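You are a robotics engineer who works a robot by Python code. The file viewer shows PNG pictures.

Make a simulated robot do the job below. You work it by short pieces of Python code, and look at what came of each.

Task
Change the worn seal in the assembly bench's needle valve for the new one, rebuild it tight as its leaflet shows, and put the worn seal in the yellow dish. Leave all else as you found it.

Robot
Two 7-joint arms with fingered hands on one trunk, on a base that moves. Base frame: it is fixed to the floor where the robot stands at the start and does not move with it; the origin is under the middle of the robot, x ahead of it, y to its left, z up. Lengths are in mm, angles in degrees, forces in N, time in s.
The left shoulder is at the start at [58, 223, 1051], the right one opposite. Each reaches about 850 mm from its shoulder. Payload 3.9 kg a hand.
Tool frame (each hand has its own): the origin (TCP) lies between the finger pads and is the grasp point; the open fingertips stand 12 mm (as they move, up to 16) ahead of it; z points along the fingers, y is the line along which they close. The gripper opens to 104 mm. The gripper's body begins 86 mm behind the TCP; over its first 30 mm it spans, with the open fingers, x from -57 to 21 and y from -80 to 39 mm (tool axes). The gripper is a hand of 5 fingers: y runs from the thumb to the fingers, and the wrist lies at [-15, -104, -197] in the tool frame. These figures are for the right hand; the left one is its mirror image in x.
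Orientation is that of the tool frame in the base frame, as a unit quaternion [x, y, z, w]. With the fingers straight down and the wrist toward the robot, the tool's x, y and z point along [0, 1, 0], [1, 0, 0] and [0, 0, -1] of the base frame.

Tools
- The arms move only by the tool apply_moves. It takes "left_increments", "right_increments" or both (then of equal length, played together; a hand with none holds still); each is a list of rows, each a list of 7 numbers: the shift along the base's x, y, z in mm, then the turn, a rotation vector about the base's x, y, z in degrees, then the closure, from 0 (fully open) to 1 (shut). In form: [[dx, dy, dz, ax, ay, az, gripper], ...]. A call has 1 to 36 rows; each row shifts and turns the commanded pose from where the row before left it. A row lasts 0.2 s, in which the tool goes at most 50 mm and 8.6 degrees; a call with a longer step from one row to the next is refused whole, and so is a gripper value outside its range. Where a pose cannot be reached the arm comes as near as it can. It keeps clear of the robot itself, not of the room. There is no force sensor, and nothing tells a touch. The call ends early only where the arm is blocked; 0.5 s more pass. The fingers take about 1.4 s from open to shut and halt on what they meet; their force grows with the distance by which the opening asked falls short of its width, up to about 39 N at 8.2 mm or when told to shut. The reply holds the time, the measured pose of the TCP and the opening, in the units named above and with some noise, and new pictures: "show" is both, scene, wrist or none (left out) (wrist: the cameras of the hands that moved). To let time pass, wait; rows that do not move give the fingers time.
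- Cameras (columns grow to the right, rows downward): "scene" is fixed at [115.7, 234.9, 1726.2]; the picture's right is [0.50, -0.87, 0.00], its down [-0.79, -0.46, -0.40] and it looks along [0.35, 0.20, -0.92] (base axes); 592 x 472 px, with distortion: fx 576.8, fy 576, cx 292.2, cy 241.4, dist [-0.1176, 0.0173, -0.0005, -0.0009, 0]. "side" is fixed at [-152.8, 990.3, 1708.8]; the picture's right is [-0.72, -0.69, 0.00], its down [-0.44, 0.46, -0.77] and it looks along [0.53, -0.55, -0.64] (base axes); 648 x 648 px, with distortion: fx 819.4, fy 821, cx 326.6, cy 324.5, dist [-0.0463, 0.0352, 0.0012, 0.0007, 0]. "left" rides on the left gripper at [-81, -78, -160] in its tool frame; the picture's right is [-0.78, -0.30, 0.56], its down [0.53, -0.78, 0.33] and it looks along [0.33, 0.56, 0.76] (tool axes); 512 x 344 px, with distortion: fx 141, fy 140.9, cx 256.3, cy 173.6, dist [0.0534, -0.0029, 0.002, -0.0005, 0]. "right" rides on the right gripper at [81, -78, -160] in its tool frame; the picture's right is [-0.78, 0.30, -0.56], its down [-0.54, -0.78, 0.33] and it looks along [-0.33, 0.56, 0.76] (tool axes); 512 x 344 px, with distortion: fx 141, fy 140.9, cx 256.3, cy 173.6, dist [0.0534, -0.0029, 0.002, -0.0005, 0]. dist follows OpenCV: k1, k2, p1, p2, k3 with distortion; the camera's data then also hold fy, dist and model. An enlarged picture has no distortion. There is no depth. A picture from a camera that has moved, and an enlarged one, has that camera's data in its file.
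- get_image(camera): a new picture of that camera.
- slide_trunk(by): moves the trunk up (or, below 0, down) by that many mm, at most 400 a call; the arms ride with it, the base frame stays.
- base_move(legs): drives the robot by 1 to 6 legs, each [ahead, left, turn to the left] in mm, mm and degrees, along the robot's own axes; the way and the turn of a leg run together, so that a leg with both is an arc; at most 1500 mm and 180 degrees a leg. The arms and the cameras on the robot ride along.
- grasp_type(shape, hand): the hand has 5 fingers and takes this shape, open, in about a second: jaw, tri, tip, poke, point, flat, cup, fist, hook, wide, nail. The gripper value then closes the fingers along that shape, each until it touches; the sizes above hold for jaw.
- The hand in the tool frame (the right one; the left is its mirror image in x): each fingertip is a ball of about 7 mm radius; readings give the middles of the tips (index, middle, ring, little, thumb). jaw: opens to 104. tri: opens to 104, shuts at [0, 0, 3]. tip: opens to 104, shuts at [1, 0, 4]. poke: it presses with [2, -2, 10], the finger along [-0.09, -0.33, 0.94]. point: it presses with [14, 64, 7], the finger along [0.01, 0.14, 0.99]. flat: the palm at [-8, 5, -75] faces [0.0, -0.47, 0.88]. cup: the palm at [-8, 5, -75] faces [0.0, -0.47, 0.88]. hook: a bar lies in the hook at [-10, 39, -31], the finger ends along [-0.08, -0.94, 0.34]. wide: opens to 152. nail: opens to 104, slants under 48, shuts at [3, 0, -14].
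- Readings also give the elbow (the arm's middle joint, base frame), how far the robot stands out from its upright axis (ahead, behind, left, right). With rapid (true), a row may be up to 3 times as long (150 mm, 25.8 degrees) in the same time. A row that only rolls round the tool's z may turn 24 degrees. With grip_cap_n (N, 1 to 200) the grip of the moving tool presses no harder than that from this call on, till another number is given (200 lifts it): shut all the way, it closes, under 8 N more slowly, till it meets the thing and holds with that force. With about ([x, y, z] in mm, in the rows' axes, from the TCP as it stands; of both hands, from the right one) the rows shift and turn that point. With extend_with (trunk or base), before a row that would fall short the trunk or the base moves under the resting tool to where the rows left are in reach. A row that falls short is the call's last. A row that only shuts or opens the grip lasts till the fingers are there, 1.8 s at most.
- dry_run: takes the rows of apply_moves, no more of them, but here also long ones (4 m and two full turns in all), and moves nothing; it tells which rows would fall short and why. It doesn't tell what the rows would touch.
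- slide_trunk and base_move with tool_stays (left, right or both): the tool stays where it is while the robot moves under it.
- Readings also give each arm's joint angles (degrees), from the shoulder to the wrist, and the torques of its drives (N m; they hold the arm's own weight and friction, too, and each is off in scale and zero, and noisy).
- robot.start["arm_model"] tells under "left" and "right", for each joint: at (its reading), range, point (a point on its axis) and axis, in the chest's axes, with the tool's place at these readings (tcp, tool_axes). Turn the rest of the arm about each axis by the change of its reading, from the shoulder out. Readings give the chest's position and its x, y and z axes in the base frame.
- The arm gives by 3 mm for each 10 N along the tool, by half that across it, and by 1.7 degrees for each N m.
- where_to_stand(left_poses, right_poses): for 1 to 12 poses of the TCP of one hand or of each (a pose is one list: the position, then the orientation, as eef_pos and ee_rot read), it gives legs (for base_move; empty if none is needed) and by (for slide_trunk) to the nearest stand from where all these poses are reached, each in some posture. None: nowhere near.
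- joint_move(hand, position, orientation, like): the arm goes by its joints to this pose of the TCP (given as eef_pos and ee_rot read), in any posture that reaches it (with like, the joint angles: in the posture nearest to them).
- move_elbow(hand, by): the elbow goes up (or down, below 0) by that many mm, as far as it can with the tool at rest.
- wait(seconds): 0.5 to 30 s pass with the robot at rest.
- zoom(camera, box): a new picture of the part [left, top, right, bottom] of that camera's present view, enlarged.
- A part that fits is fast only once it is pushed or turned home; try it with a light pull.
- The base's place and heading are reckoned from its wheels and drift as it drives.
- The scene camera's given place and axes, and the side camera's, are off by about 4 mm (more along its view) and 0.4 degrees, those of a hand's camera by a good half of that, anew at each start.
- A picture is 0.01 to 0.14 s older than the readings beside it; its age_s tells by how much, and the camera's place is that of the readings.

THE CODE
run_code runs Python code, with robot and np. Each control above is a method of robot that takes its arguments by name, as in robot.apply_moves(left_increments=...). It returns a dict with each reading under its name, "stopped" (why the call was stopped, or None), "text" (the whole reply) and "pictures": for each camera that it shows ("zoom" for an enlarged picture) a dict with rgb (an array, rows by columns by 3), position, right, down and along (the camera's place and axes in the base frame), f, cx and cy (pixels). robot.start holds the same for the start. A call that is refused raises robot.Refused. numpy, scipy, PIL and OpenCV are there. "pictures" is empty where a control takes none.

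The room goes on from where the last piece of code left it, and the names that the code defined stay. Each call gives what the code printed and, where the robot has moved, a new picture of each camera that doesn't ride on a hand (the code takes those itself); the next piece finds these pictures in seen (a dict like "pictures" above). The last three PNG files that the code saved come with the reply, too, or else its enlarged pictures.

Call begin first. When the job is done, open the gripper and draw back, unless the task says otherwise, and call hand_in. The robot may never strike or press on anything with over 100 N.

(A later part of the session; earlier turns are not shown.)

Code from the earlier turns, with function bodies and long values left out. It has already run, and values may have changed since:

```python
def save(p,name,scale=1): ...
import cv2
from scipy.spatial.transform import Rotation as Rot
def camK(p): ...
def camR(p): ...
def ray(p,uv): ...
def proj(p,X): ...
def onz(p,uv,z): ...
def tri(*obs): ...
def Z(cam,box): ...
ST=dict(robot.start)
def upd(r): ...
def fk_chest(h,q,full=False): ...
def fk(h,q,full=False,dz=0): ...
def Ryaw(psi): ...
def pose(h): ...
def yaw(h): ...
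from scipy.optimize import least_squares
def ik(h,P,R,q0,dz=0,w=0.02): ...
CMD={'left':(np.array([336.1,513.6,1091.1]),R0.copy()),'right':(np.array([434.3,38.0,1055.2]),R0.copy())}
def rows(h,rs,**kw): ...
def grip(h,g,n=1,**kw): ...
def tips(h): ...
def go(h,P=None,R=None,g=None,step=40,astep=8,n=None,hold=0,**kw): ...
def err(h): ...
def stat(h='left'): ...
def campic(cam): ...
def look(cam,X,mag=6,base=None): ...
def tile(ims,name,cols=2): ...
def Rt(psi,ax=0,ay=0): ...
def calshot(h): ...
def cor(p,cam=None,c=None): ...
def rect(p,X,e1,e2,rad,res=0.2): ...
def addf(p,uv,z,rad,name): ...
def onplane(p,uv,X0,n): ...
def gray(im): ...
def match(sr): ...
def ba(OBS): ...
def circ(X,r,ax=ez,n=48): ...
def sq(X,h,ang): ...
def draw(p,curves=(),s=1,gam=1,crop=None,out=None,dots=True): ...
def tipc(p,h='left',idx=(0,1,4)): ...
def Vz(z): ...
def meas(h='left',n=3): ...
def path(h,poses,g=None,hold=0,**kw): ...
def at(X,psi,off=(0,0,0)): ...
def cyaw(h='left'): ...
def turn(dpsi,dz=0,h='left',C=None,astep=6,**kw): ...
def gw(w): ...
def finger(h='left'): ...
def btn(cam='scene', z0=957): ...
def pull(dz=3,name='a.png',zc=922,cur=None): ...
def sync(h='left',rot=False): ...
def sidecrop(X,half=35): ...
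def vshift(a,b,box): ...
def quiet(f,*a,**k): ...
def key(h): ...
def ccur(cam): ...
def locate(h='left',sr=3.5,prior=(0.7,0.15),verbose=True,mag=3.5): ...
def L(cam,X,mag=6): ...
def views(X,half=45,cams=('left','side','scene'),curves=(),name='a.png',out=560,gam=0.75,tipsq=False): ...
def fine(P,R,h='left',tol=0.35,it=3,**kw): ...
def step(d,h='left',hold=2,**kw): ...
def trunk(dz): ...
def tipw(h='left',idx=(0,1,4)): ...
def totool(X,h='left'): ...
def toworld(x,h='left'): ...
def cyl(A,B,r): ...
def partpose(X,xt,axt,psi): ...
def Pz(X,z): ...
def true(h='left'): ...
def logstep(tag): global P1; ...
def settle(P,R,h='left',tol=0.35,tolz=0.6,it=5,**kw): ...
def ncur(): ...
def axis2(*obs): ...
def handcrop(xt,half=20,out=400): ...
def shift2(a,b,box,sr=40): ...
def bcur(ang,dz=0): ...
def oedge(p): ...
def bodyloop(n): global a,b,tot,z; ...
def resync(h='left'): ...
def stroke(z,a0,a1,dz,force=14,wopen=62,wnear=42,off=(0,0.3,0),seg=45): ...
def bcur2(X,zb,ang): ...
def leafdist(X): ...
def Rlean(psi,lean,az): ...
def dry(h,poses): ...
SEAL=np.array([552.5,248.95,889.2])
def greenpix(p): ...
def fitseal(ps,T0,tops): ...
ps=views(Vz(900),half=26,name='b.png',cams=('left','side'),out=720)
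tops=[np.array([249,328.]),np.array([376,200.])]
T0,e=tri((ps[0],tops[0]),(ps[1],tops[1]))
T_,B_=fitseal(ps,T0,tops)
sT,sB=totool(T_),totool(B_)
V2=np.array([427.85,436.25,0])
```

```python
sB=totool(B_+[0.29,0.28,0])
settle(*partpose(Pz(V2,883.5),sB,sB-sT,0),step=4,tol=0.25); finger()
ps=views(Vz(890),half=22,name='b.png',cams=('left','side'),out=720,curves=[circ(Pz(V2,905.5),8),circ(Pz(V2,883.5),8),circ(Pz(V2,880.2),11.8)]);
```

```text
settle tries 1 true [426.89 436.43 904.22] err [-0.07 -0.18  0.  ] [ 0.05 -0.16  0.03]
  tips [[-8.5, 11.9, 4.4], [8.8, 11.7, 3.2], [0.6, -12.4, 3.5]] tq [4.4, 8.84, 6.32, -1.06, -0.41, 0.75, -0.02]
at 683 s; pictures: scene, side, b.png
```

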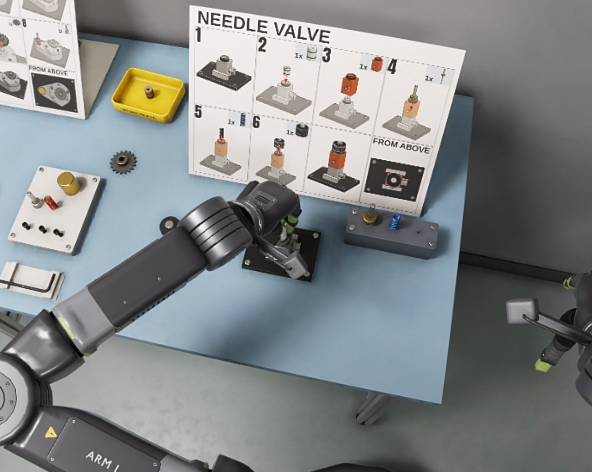

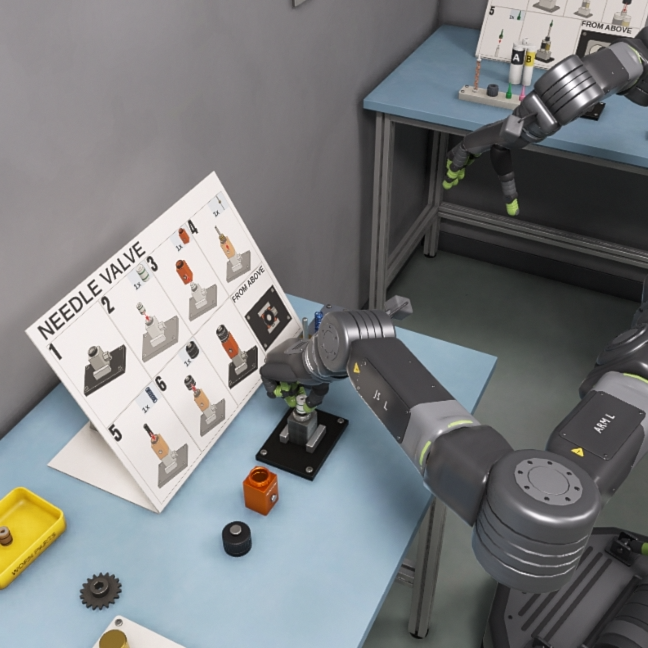

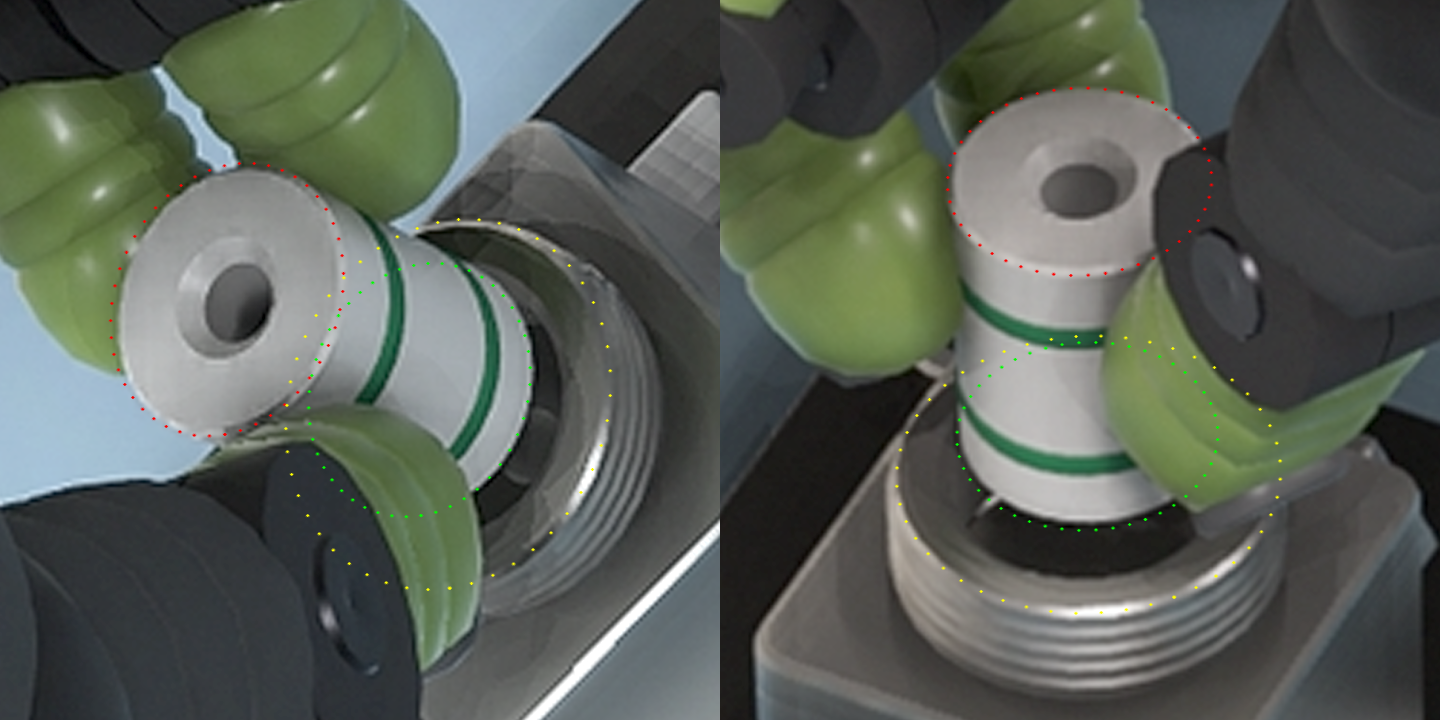

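```python
h0=handcrop((sT+sB)/2)
for zz in (879.5,877,875.2):
    go('left',*partpose(Pz(V2,zz),sB,sB-sT,0),n=2,hold=2); h1=handcrop((sT+sB)/2); s=shift2(h0,h1,(100,110,230,230)); print(zz,s); finger()
    if np.hypot(s[0],s[1])>0.9: break
locate()
ps=views(Vz(886),half=22,name='b.png',cams=('left','side'),out=620,curves=cyl(toworld(sT),toworld(sB),8));
```

```text
879.5 (-0.1, 0.0, 1.0)
  tips [[-8.5, 11.9, 4.4], [8.8, 11.7, 3.2], [0.6, -12.4, 3.5]] tq [4.61, 9.24, 6.43, -1.17, -0.32, 0.69, -0.08]
877 (0.2, -0.1, 0.99)
  tips [[-8.5, 11.9, 4.4], [8.8, 11.7, 3.2], [-0.3, -12.1, 2.5]] tq [4.29, 8.56, 6.53, -1.72, -0.32, 0.87, -0.1]
875.2 (0.3, -0.1, 0.99)
  tips [[-8.5, 11.9, 4.4], [8.8, 11.7, 3.2], [-0.3, -12.1, 2.5]] tq [4.79, 8.61, 6.69, -1.01, -0.32, 0.86, -0.04]
locate left 18 marks, med 0.08 true [427.52 436.51 896.37] reading [427.3 434.7 897.6] true-cmd [ 0.56 -0.09  0.45] [ 0.12 -0.02  0.09]
at 686 s; pictures: scene, side, b.png
```

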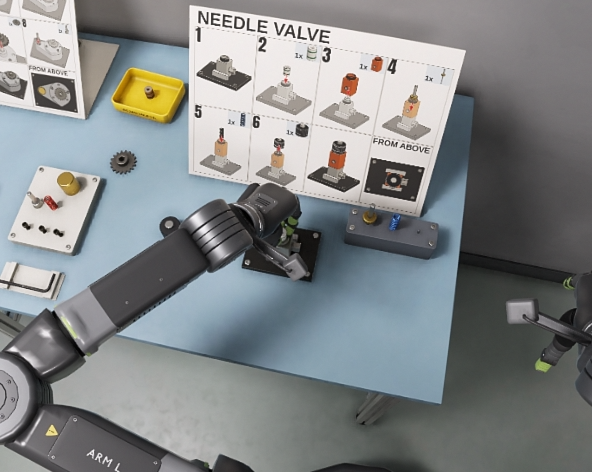

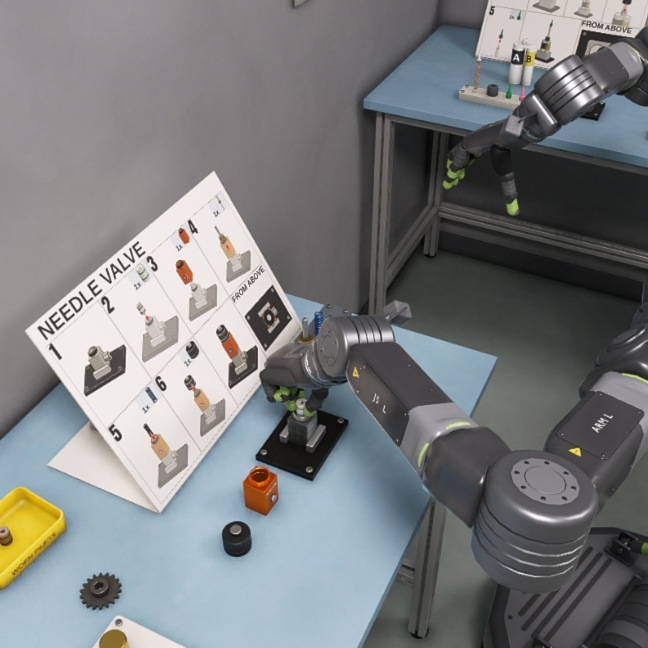

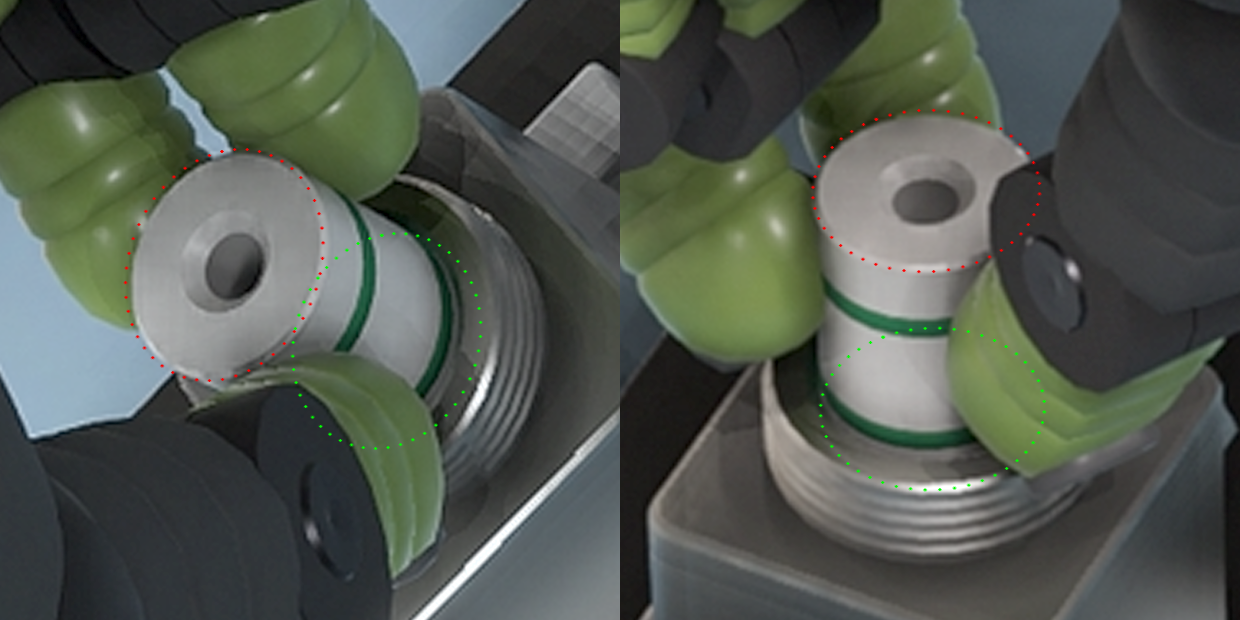

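```python
grip('left',gw(28),4); go('left',CMD['left'][0]+[0,0,25],step=6,hold=2); locate()
ps=views(Vz(884),half=20,name='b.png',cams=('left','side'),out=620,curves=[circ(Pz(V2,890.2),8)]);
```

```text
locate left 18 marks, med 0.10 true [427.79 436.15 920.53] reading [427.4 437.1 921.3] true-cmd [ 0.83 -0.45 -0.38] [ 0.04 -0.15  0.02]
at 689 s; pictures: scene, side, b.png
```

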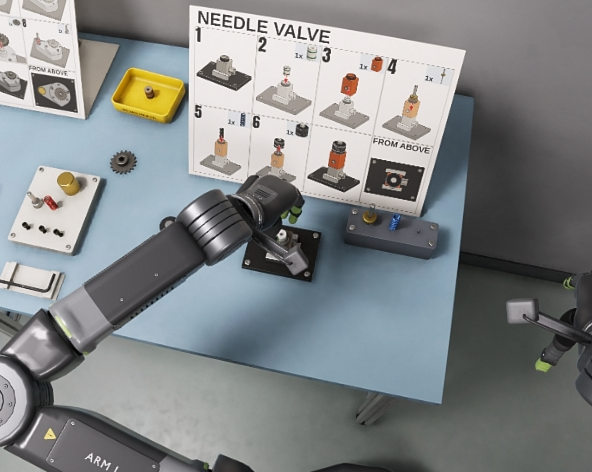

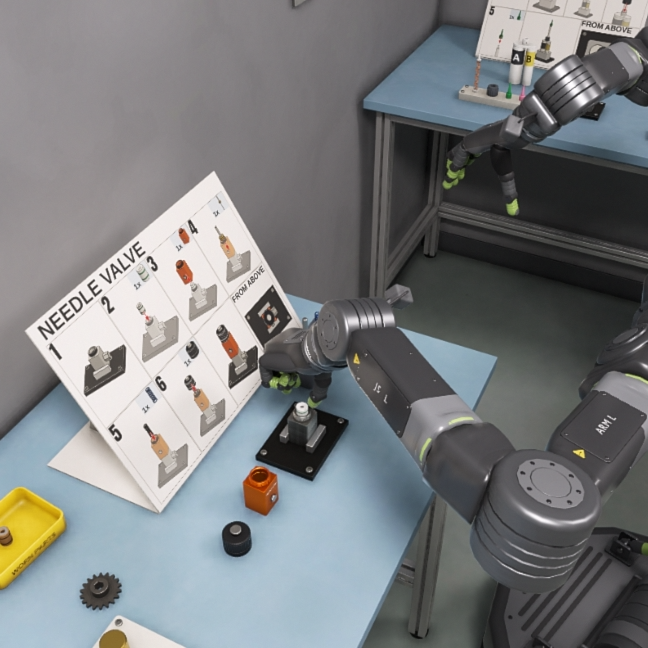

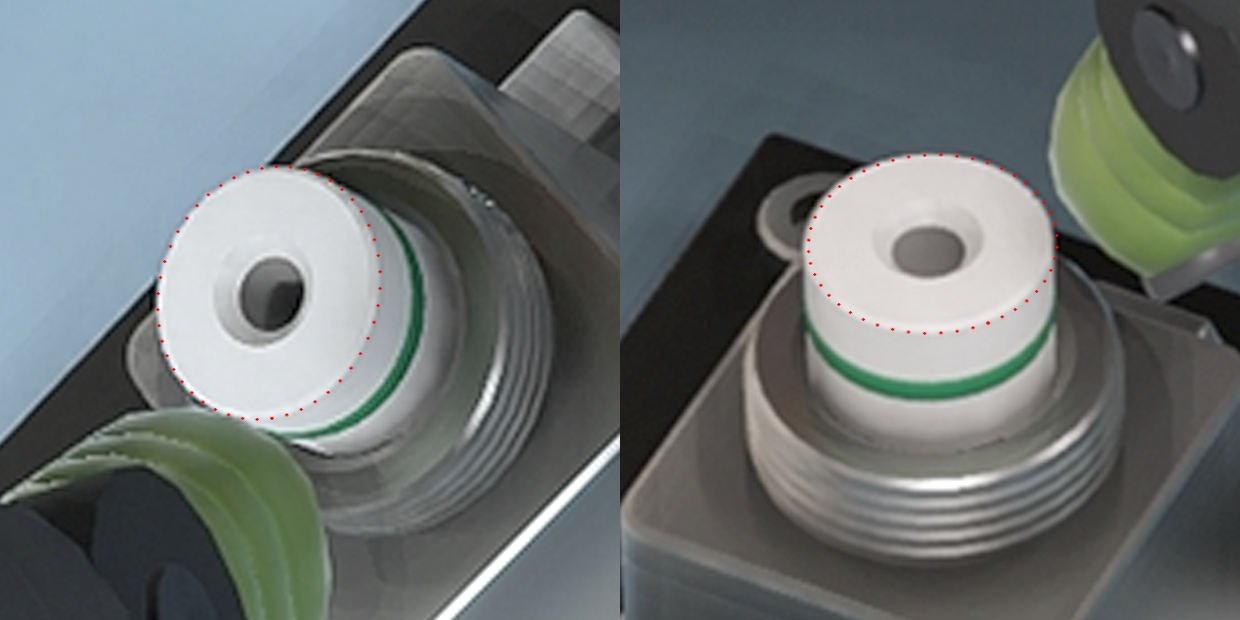

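```python
go('left',Vz(960),0,step=15); go('left',[400,520,950],25,g=gw(58),step=20,hold=2); print(resync())
BODYP=np.array([390.8,551.3,0.])
ps=views(Pz(BODYP,850),half=40,name='a.png',out=640);
```

```text
[0.3  0.13 0.32]
at 692 s; pictures: scene, side, a.png
```

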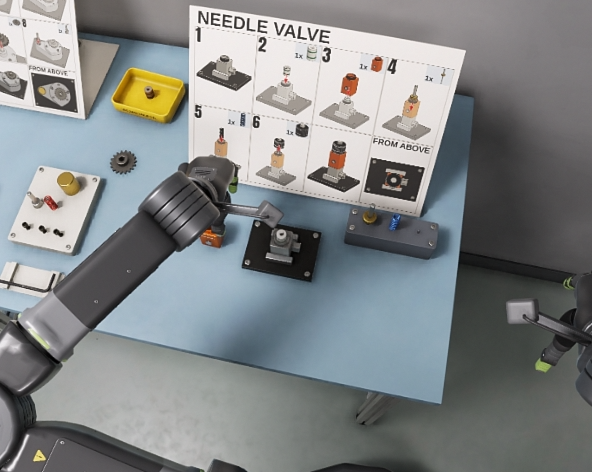

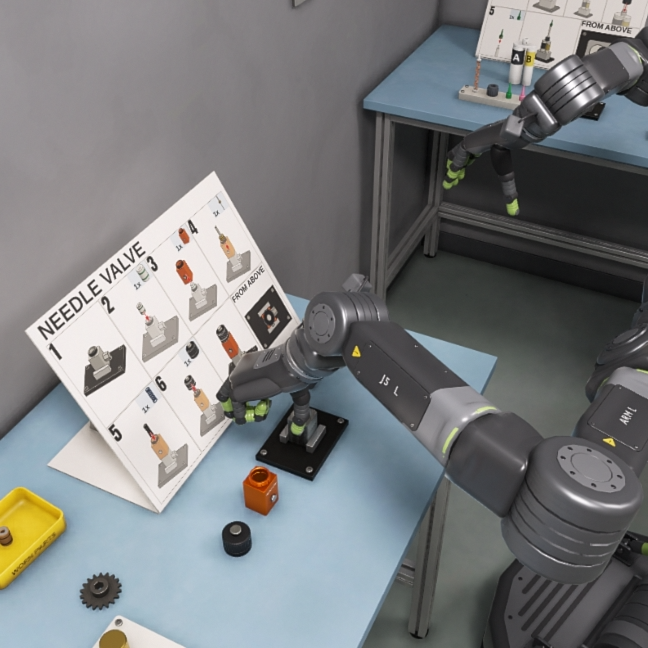

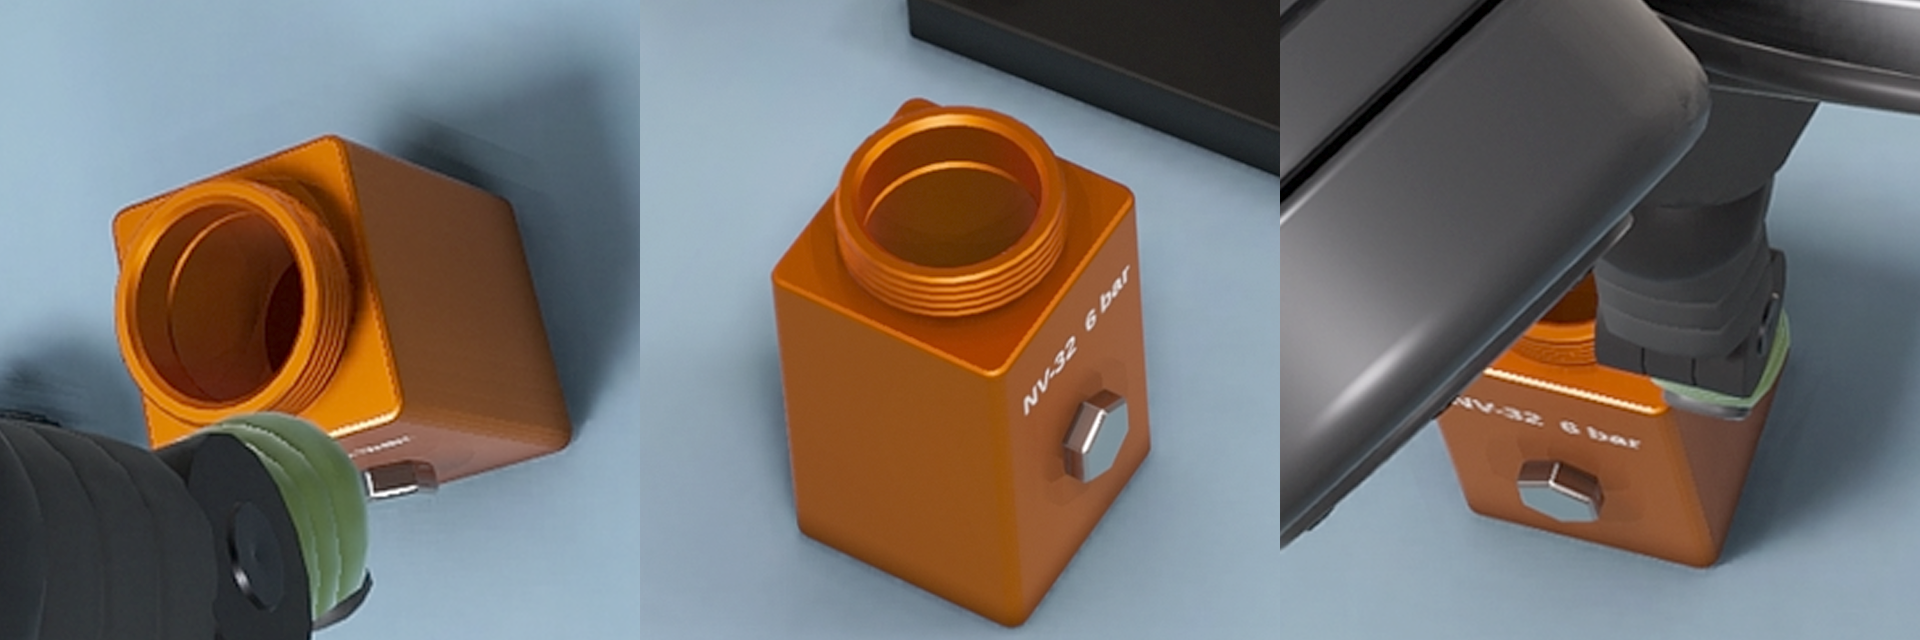

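```python
def bodypts(hw=16.2,H=50,rc=2.0,rcol=14.2,hc=7.2):
    t=np.radians(np.linspace(0,90,6)); q=[]
    for k in range(4):
        c=(hw-rc)*2**.5*np.array([np.cos(np.radians(45+90*k)),np.sin(np.radians(45+90*k))])
        q+=[c+rc*np.array([np.cos(a+k*np.pi/2),np.sin(a+k*np.pi/2)]) for a in t]
    q=np.array(q); A=np.vstack([np.c_[q,np.full(len(q),z)] for z in(0.3,H-0.3)])
    Bc=np.vstack([circ([0,0,z],rcol) for z in(H-1,H+hc)]); return A,Bc
from scipy.spatial import ConvexHull
def sdist(uv,pts):
    eq=ConvexHull(uv).equations; return (pts@eq[:,:2].T+eq[:,2]).max(1)
def obound(p):
    hsv=cv2.cvtColor(cv2.GaussianBlur(p['rgb'],(0,0),1),cv2.COLOR_RGB2HSV).astype(int)
    m=((hsv[...,1]>105)&(hsv[...,0]<22)&(hsv[...,2]>50)).astype(np.uint8)
    m=cv2.morphologyEx(m,cv2.MORPH_OPEN,np.ones((5,5),np.uint8))
    c=max(cv2.findContours(m,cv2.RETR_EXTERNAL,cv2.CHAIN_APPROX_NONE)[0],key=cv2.contourArea)[:,0].astype(float)
    n=p['rgb'].shape[0]; c=c[(c.min(1)>2)&(c.max(1)<n-3)]; return c[::4]
def bodyR(x): return Rot.from_rotvec([x[4],x[5],0],degrees=True).as_matrix()@Rot.from_euler('z',x[3],degrees=True).as_matrix()
BD=[16.2,50,7.2]
def fitbody(ps,x0,upright=False,dims=False):
    cs=[obound(p) for p in ps]; sc=[p['f']/((x0[:3]-p['position'])@p['along']) for p in ps]
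    def f(x):
        d=x[6:9] if dims else BD; A,Bc=bodypts(d[0],d[1],hc=d[2]); R=bodyR(x); out=[]
        for p,c,s in zip(ps,cs,sc):
            out.append(np.minimum(sdist(proj(p,x[:3]+A@R.T),c),sdist(proj(p,x[:3]+Bc@R.T),c))/s)
        if upright: out.append(x[4:6]*3)
        return np.concatenate(out)
    x=np.r_[x0,BD] if dims else np.array(x0,float)
    for fs in(1.0,0.4,0.15): s=least_squares(f,x,loss='cauchy',f_scale=fs); x=s.x
    print('fit',x,'inliers',(np.abs(s.fun)<0.3).mean().round(2)); return x
def bodycur(x):
    A,Bc=bodypts(*BD[:2],hc=BD[2]); R=bodyR(x); n=len(A)//2
    return [x[:3]+A[:n]@R.T,x[:3]+A[n:]@R.T,x[:3]+Bc[len(Bc)//2:]@R.T]
x=fitbody(ps[:2],np.array([390.8,551.3,817.3,17,0,0]),upright=True,dims=True); BD=list(x[6:9]); xb=x[:6]
tile([draw(p,bodycur(xb),dots=False) for p in ps],'a.png',3)
```

```text
fit [390.19 551.72 817.68  15.46   0.06   0.1   16.61  49.89   6.9 ] inliers 0.81
at 692 s; pictures: a.png
```

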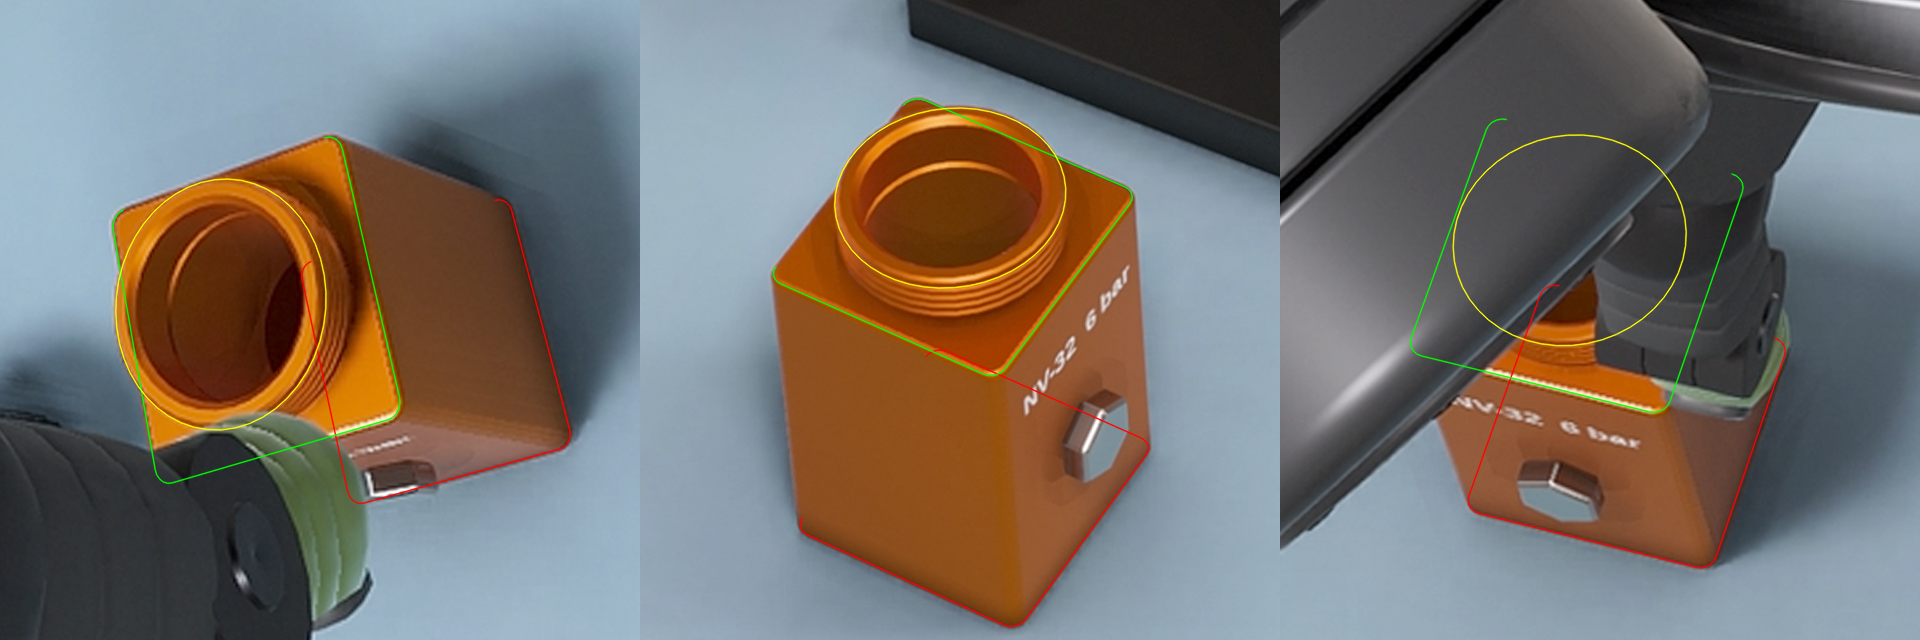

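```python
go('left',*at(Pz(xb,900),15.5,(0,0,0)),step=15)
settle(*at(Pz(xb,862.3),15.5,(0,0,0)),step=8,it=3)
grip('left',gw(42),2); grip('left',1,8,grip_cap_n=7); finger(); grip('left',1,3,grip_cap_n=12); finger()
go('left',CMD['left'][0]+[0,0,15],step=4); go('left',CMD['left'][0]+[0,0,75],step=12)
go('left',*at(Pz(V2,952),21,(0,0,0)),step=15,hold=3); print(resync()); finger()
ps=views(Vz(925),half=50,name='a.png',cams=('left','side'),out=760)
xb=fitbody(ps,np.array([*V2[:2],907.5,21,0,0]))
tile([draw(p,bodycur(xb),dots=False) for p in ps],'a.png',2)
```

```text
settle tries 1 true [390.26 551.44 861.76] err [ 0.07 -0.28 -0.54] [0.02 0.23 0.19]
  tips [[-7.6, 20.8, 3.9], [8.7, 21.2, 4.2], [-0.4, -23.0, 3.7]] tq [3.44, 9.82, 6.5, -1.63, -0.34, 0.58, -0.07]
  tips [[-7.6, 20.8, 3.9], [8.7, 21.2, 4.2], [-0.4, -23.0, 3.7]] tq [3.59, 10.4, 6.61, -1.3, -0.37, 0.69, -0.06]
[ 0.82  0.22 -0.49]
  tips [[-7.6, 20.8, 3.9], [8.7, 21.2, 4.2], [-0.4, -23.0, 3.7]] tq [7.15, 10.08, 6.57, -1.11, -0.66, 0.56, -0.08]
fit [426.8  437.2  906.77  21.06   0.77   1.44] inliers 0.44
at 705 s; pictures: scene, side, a.png
```

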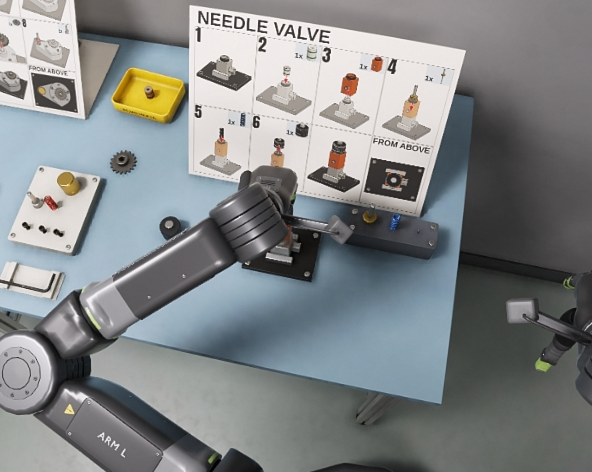

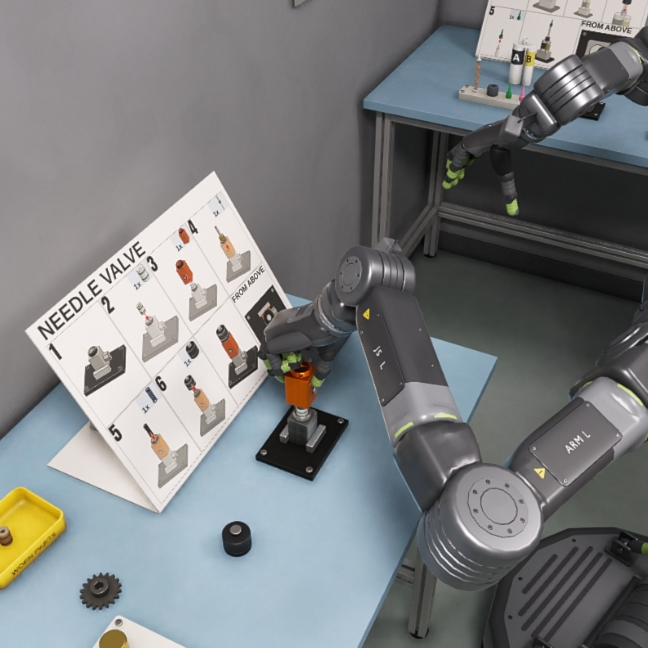

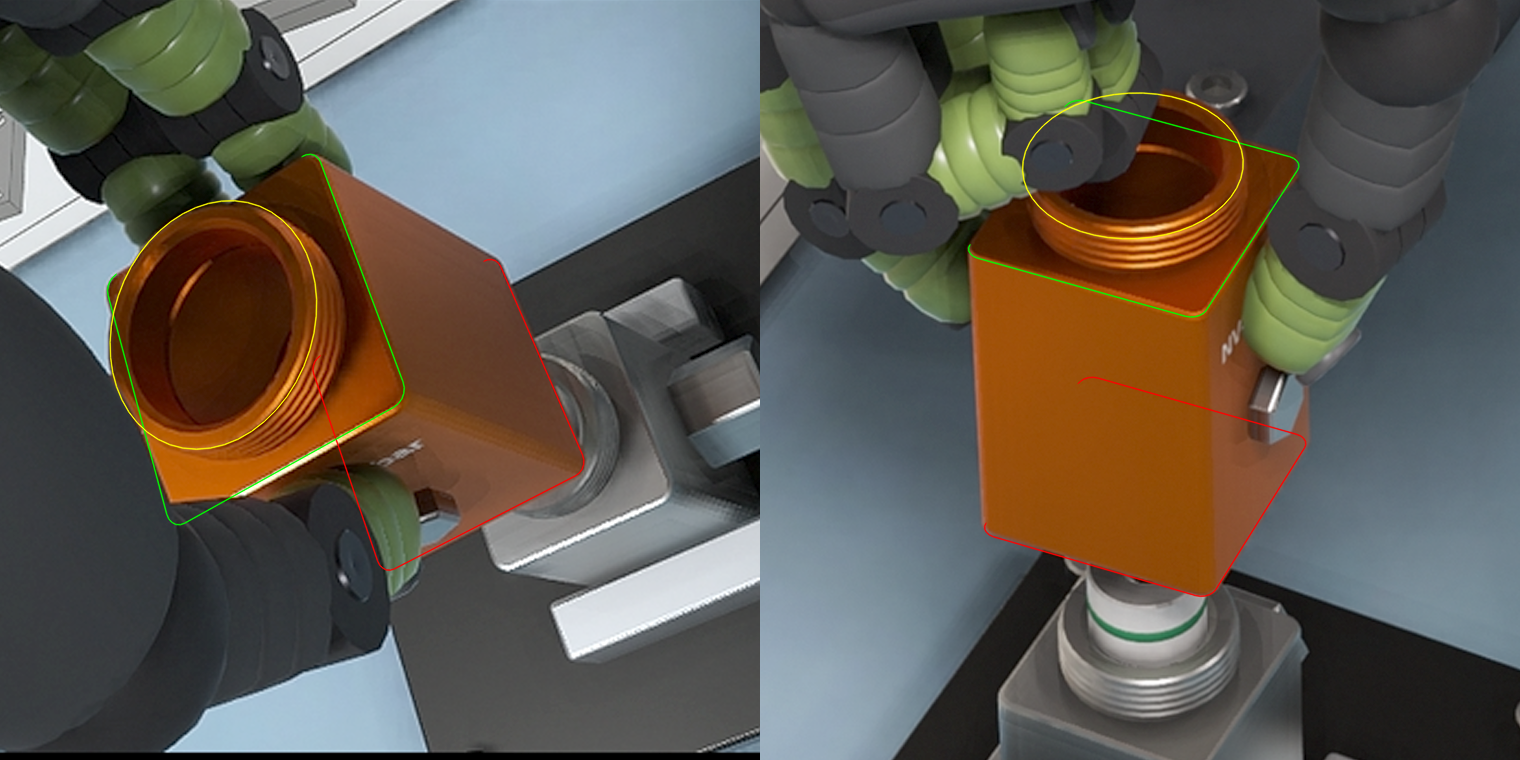

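```python
def bodytool(x):
    return totool(x[:3]),totool(x[:3]+bodyR(x)@[0,0,50.])
def checkbody(zb,ang,name='a.png'):
    ps=views(Vz(zb+18),half=50,name=name,cams=('left','side'),out=700)
    x=fitbody(ps,np.array([*V2[:2],zb,ang,0,0])); tile([draw(p,bodycur(x),dots=False) for p in ps],name,2); return x
bB,bT=bodytool(xb); print(bB,bT)
settle(*partpose(Pz(V2,893),bB,bB-bT,21),step=4,tol=0.3)
xb=checkbody(893,21); bB,bT=bodytool(xb); print(bB,bT)
if np.linalg.norm(xb[:2]-V2[:2])<0.9:
    go('left',*partpose(Pz(V2,882),bB,bB-bT,21),step=2,hold=2); locate(); finger()
    xb=checkbody(882,21,'b.png')
```

```text
[ 1.25 -1.26 44.75] [ 0.29 -0.57 -5.23]
settle tries 5 true [429.32 435.88 937.96] err [ 0.74 -0.24  0.17] [0.26 0.17 0.2 ]
fit [429.16 434.38 893.1   21.48  -2.    -0.66] inliers 0.43
[-0.72 -1.27 44.86] [ 0.42 -0.53 -5.12]
at 712 s; pictures: scene, side, a.png
```

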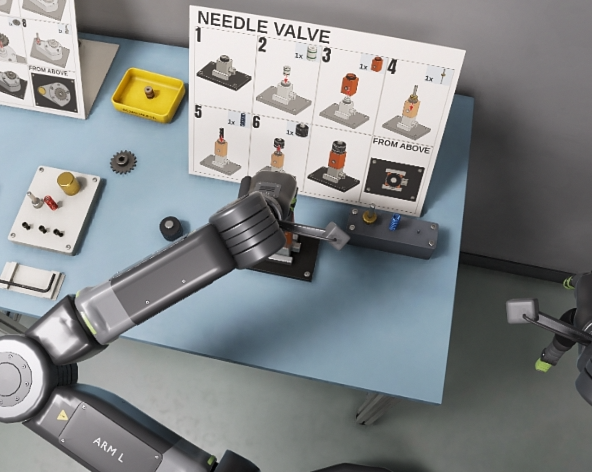

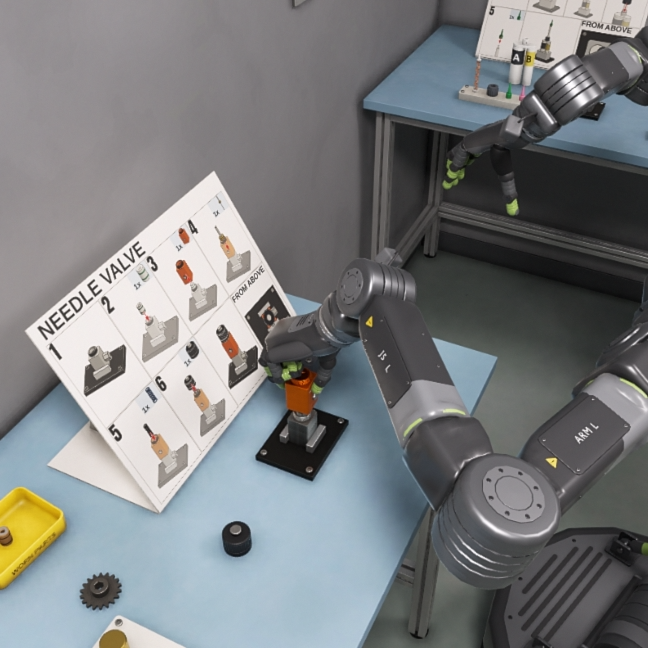

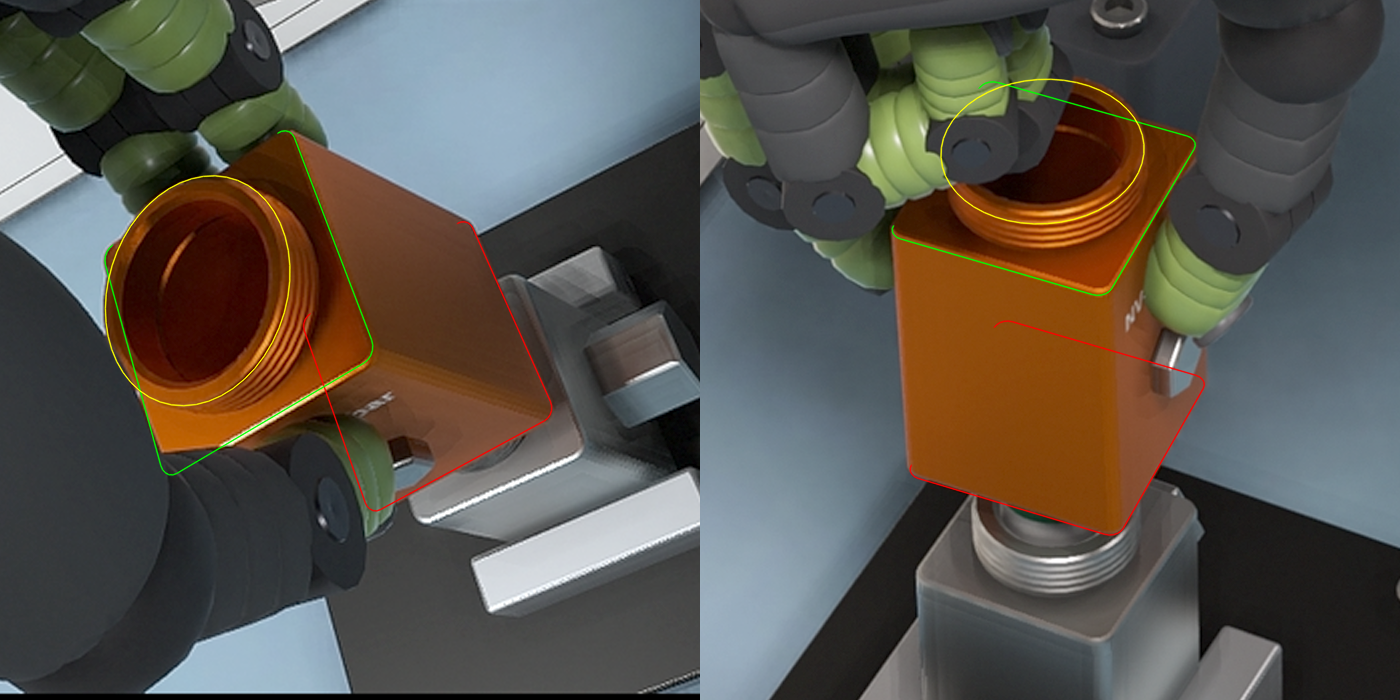

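```python
h0=handcrop((0,0,25),half=40,out=500)
resync(); go('left',*partpose(Pz(V2,893),bB,bB-bT,21),n=3,hold=3); locate(); finger()
xb=checkbody(893,21); print(bodytool(xb)); h1=handcrop((0,0,25),half=40,out=500)
upd(robot.wait(seconds=2)); locate()
xb=checkbody(893,21); print(bodytool(xb)); h2=handcrop((0,0,25),half=40,out=500)
tile([h0,h1,h2],'b.png',3)
```

```text
locate left 23 marks, med 0.08 true [427.99 436.44 937.28] reading [427.  437.5 937.3] true-cmd [-0.54  0.26 -0.6 ] [0.12 0.15 0.19]
  tips [[-8.1, 21.1, 3.8], [8.7, 20.7, 3.9], [-0.8, -22.2, 3.2]] tq [6.35, 9.69, 6.94, -0.94, -0.94, 0.38, -0.03]
fit [426.97 436.76 892.54  21.88   0.35   0.16] inliers 0.44
(array([-0.49, -1.43, 44.73]), array([ 0.47, -0.75, -5.26]))
locate left 24 marks, med 0.09 true [428.06 436.28 937.19] reading [427.1 437.5 937.2] true-cmd [-0.47  0.1  -0.69] [0.14 0.16 0.21]
fit [426.95 437.24 892.18  20.47   0.53   0.14] inliers 0.45
(array([ 0.12, -1.27, 45.01]), array([ 0.95, -0.67, -4.98]))
at 715 s; pictures: scene, side, a.png, b.png
```

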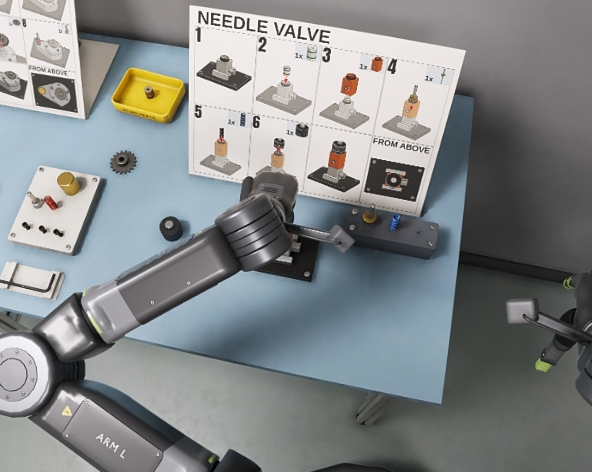

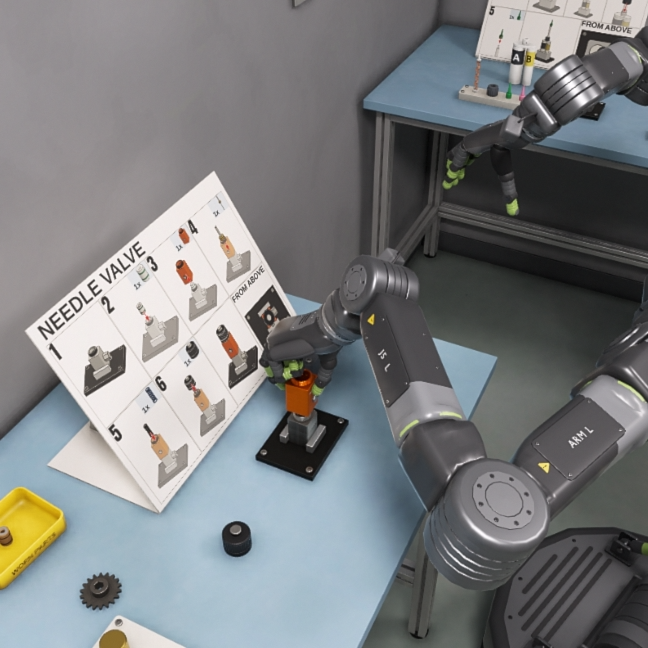

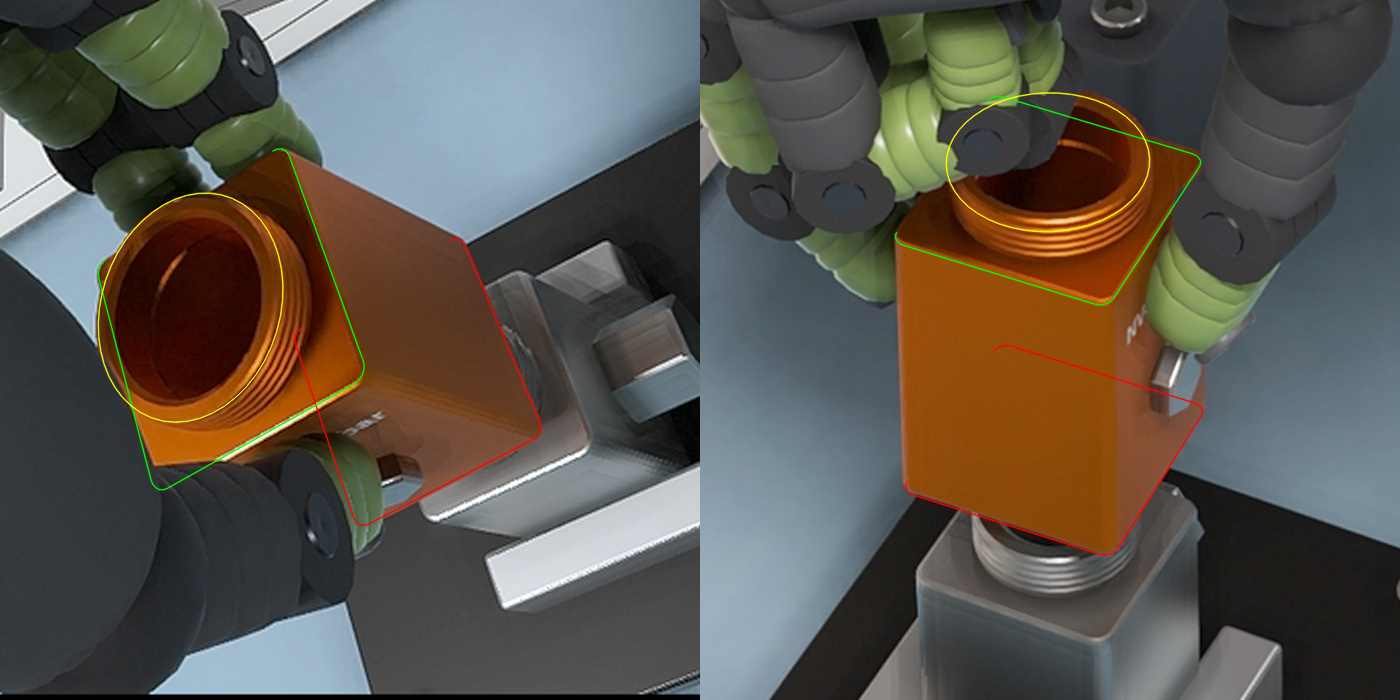

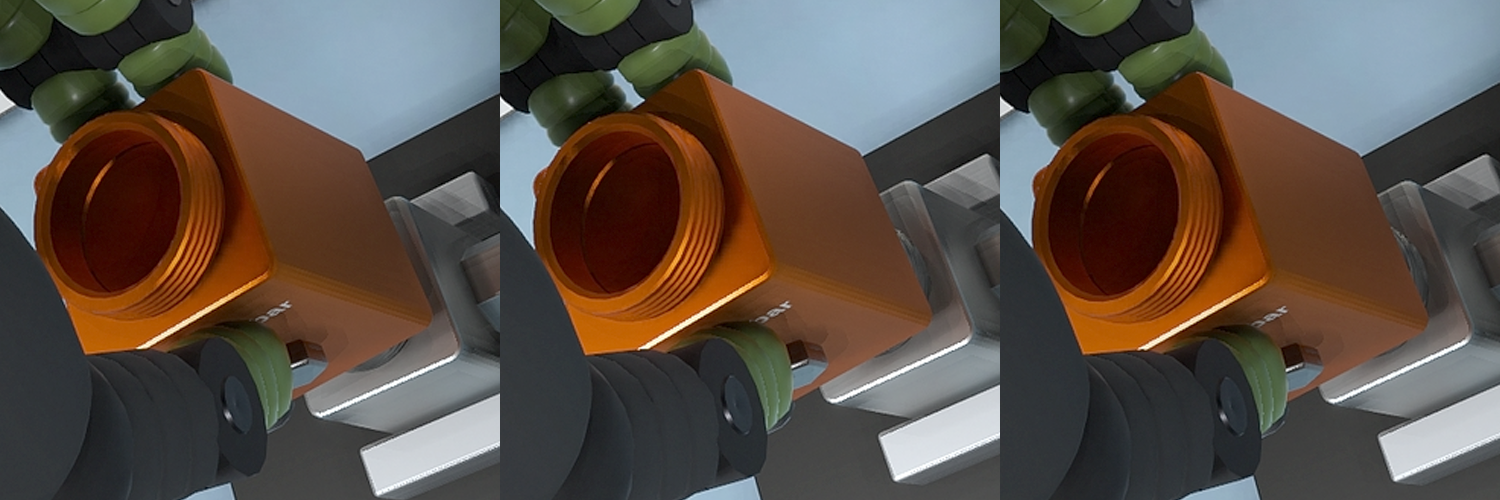

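```python
bB,bT=bodytool(xb); resync()
go('left',*partpose(Pz(V2,882.5),bB,bB-bT,21),step=2.5,hold=2); locate(); finger()
xb=checkbody(882.5,21,'a.png'); print(bodytool(xb))
```

```text
locate left 17 marks, med 0.07 true [429.12 436.3  927.37] reading [428.4 436.6 927.8] true-cmd [ 0.28  0.59 -0.15] [0.04 0.03 0.24]
  tips [[-8.1, 21.1, 3.8], [8.7, 20.7, 3.9], [0.4, -23.1, 2.9]] tq [6.33, 10.12, 6.86, -0.97, -0.81, 0.5, -0.04]
fit [428.36 436.1  882.29  21.97  -0.41  -0.08] inliers 0.44
(array([-0.7 , -1.31, 45.06]), array([ 0.53, -0.66, -4.92]))
at 716 s; pictures: scene, side, a.png
```

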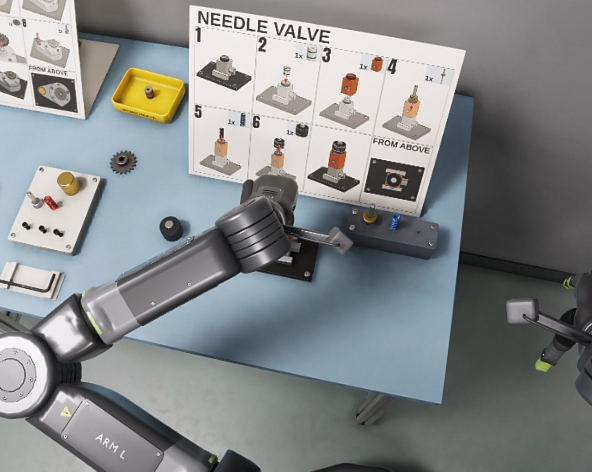

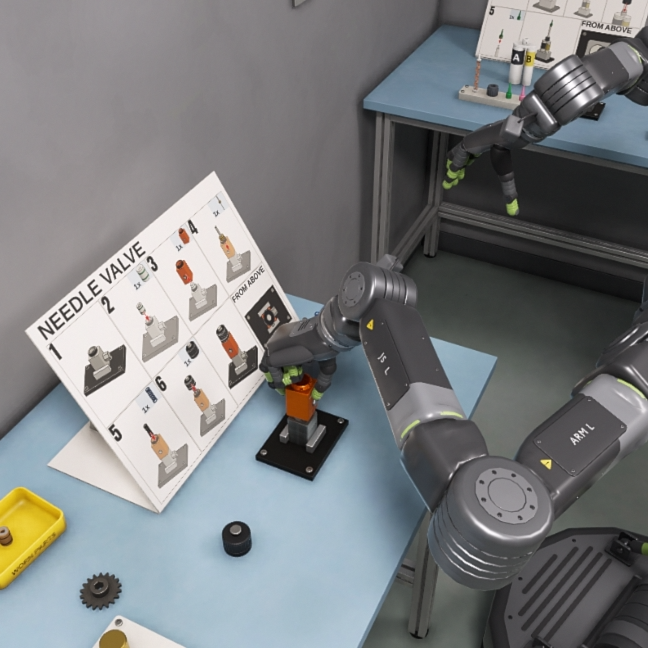

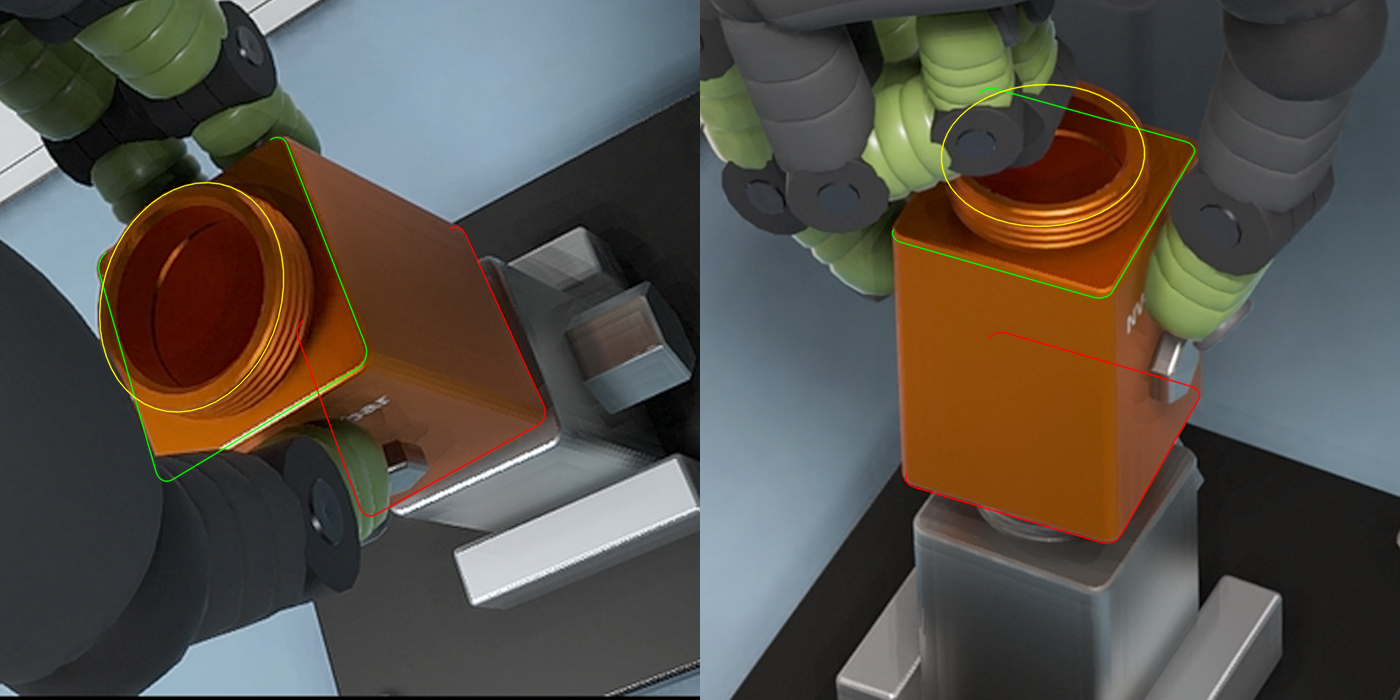

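```python
bB,bT=bodytool(xb); resync()
for zz in (879.5,877.5,875.5):
    go('left',*partpose(Pz(V2,zz),bB,bB-bT,20.5),n=2,hold=2); locate(); finger()
    xb=checkbody(zz+0.5,21,'a.png')
    if xb[2]>zz+1.2: break
```

```text
locate left 17 marks, med 0.08 true [428.64 436.08 924.51] reading [427.5 436.4 925.2] true-cmd [-0.03 -0.04 -0.08] [-0.03  0.18  0.21]
  tips [[-8.1, 21.1, 3.8], [8.7, 20.7, 3.9], [0.4, -23.1, 2.9]] tq [5.98, 10.72, 6.6, -1.47, -0.83, 0.56, -0.04]
fit [427.77 436.2  879.39  21.42  -0.01   0.11] inliers 0.43
locate left 17 marks, med 0.05 true [428.48 435.43 923.58] reading [427.5 435.4 923.5] true-cmd [-0.2  -0.69  1.  ] [0.04 0.17 0.26]
  tips [[-8.1, 21.1, 3.8], [8.7, 20.7, 3.9], [0.4, -23.1, 2.9]] tq [6.15, 10.54, 6.53, -0.63, -0.65, 0.43, -0.05]
fit [427.73 436.23 878.33  21.27   0.64   0.03] inliers 0.4
locate left 17 marks, med 0.06 true [428.76 436.25 921.63] reading [427.8 436.6 922. ] true-cmd [0.09 0.13 1.05] [0.01 0.14 0.27]
  tips [[-8.1, 21.1, 3.8], [8.7, 20.7, 3.9], [-0.6, -21.5, 3.3]] tq [5.22, 9.22, 5.82, -0.3, -0.38, 0.29, -0.05]
fit [427.98 436.49 876.71  21.31  -0.24   0.15] inliers 0.43
at 719 s; pictures: scene, side, a.png
```

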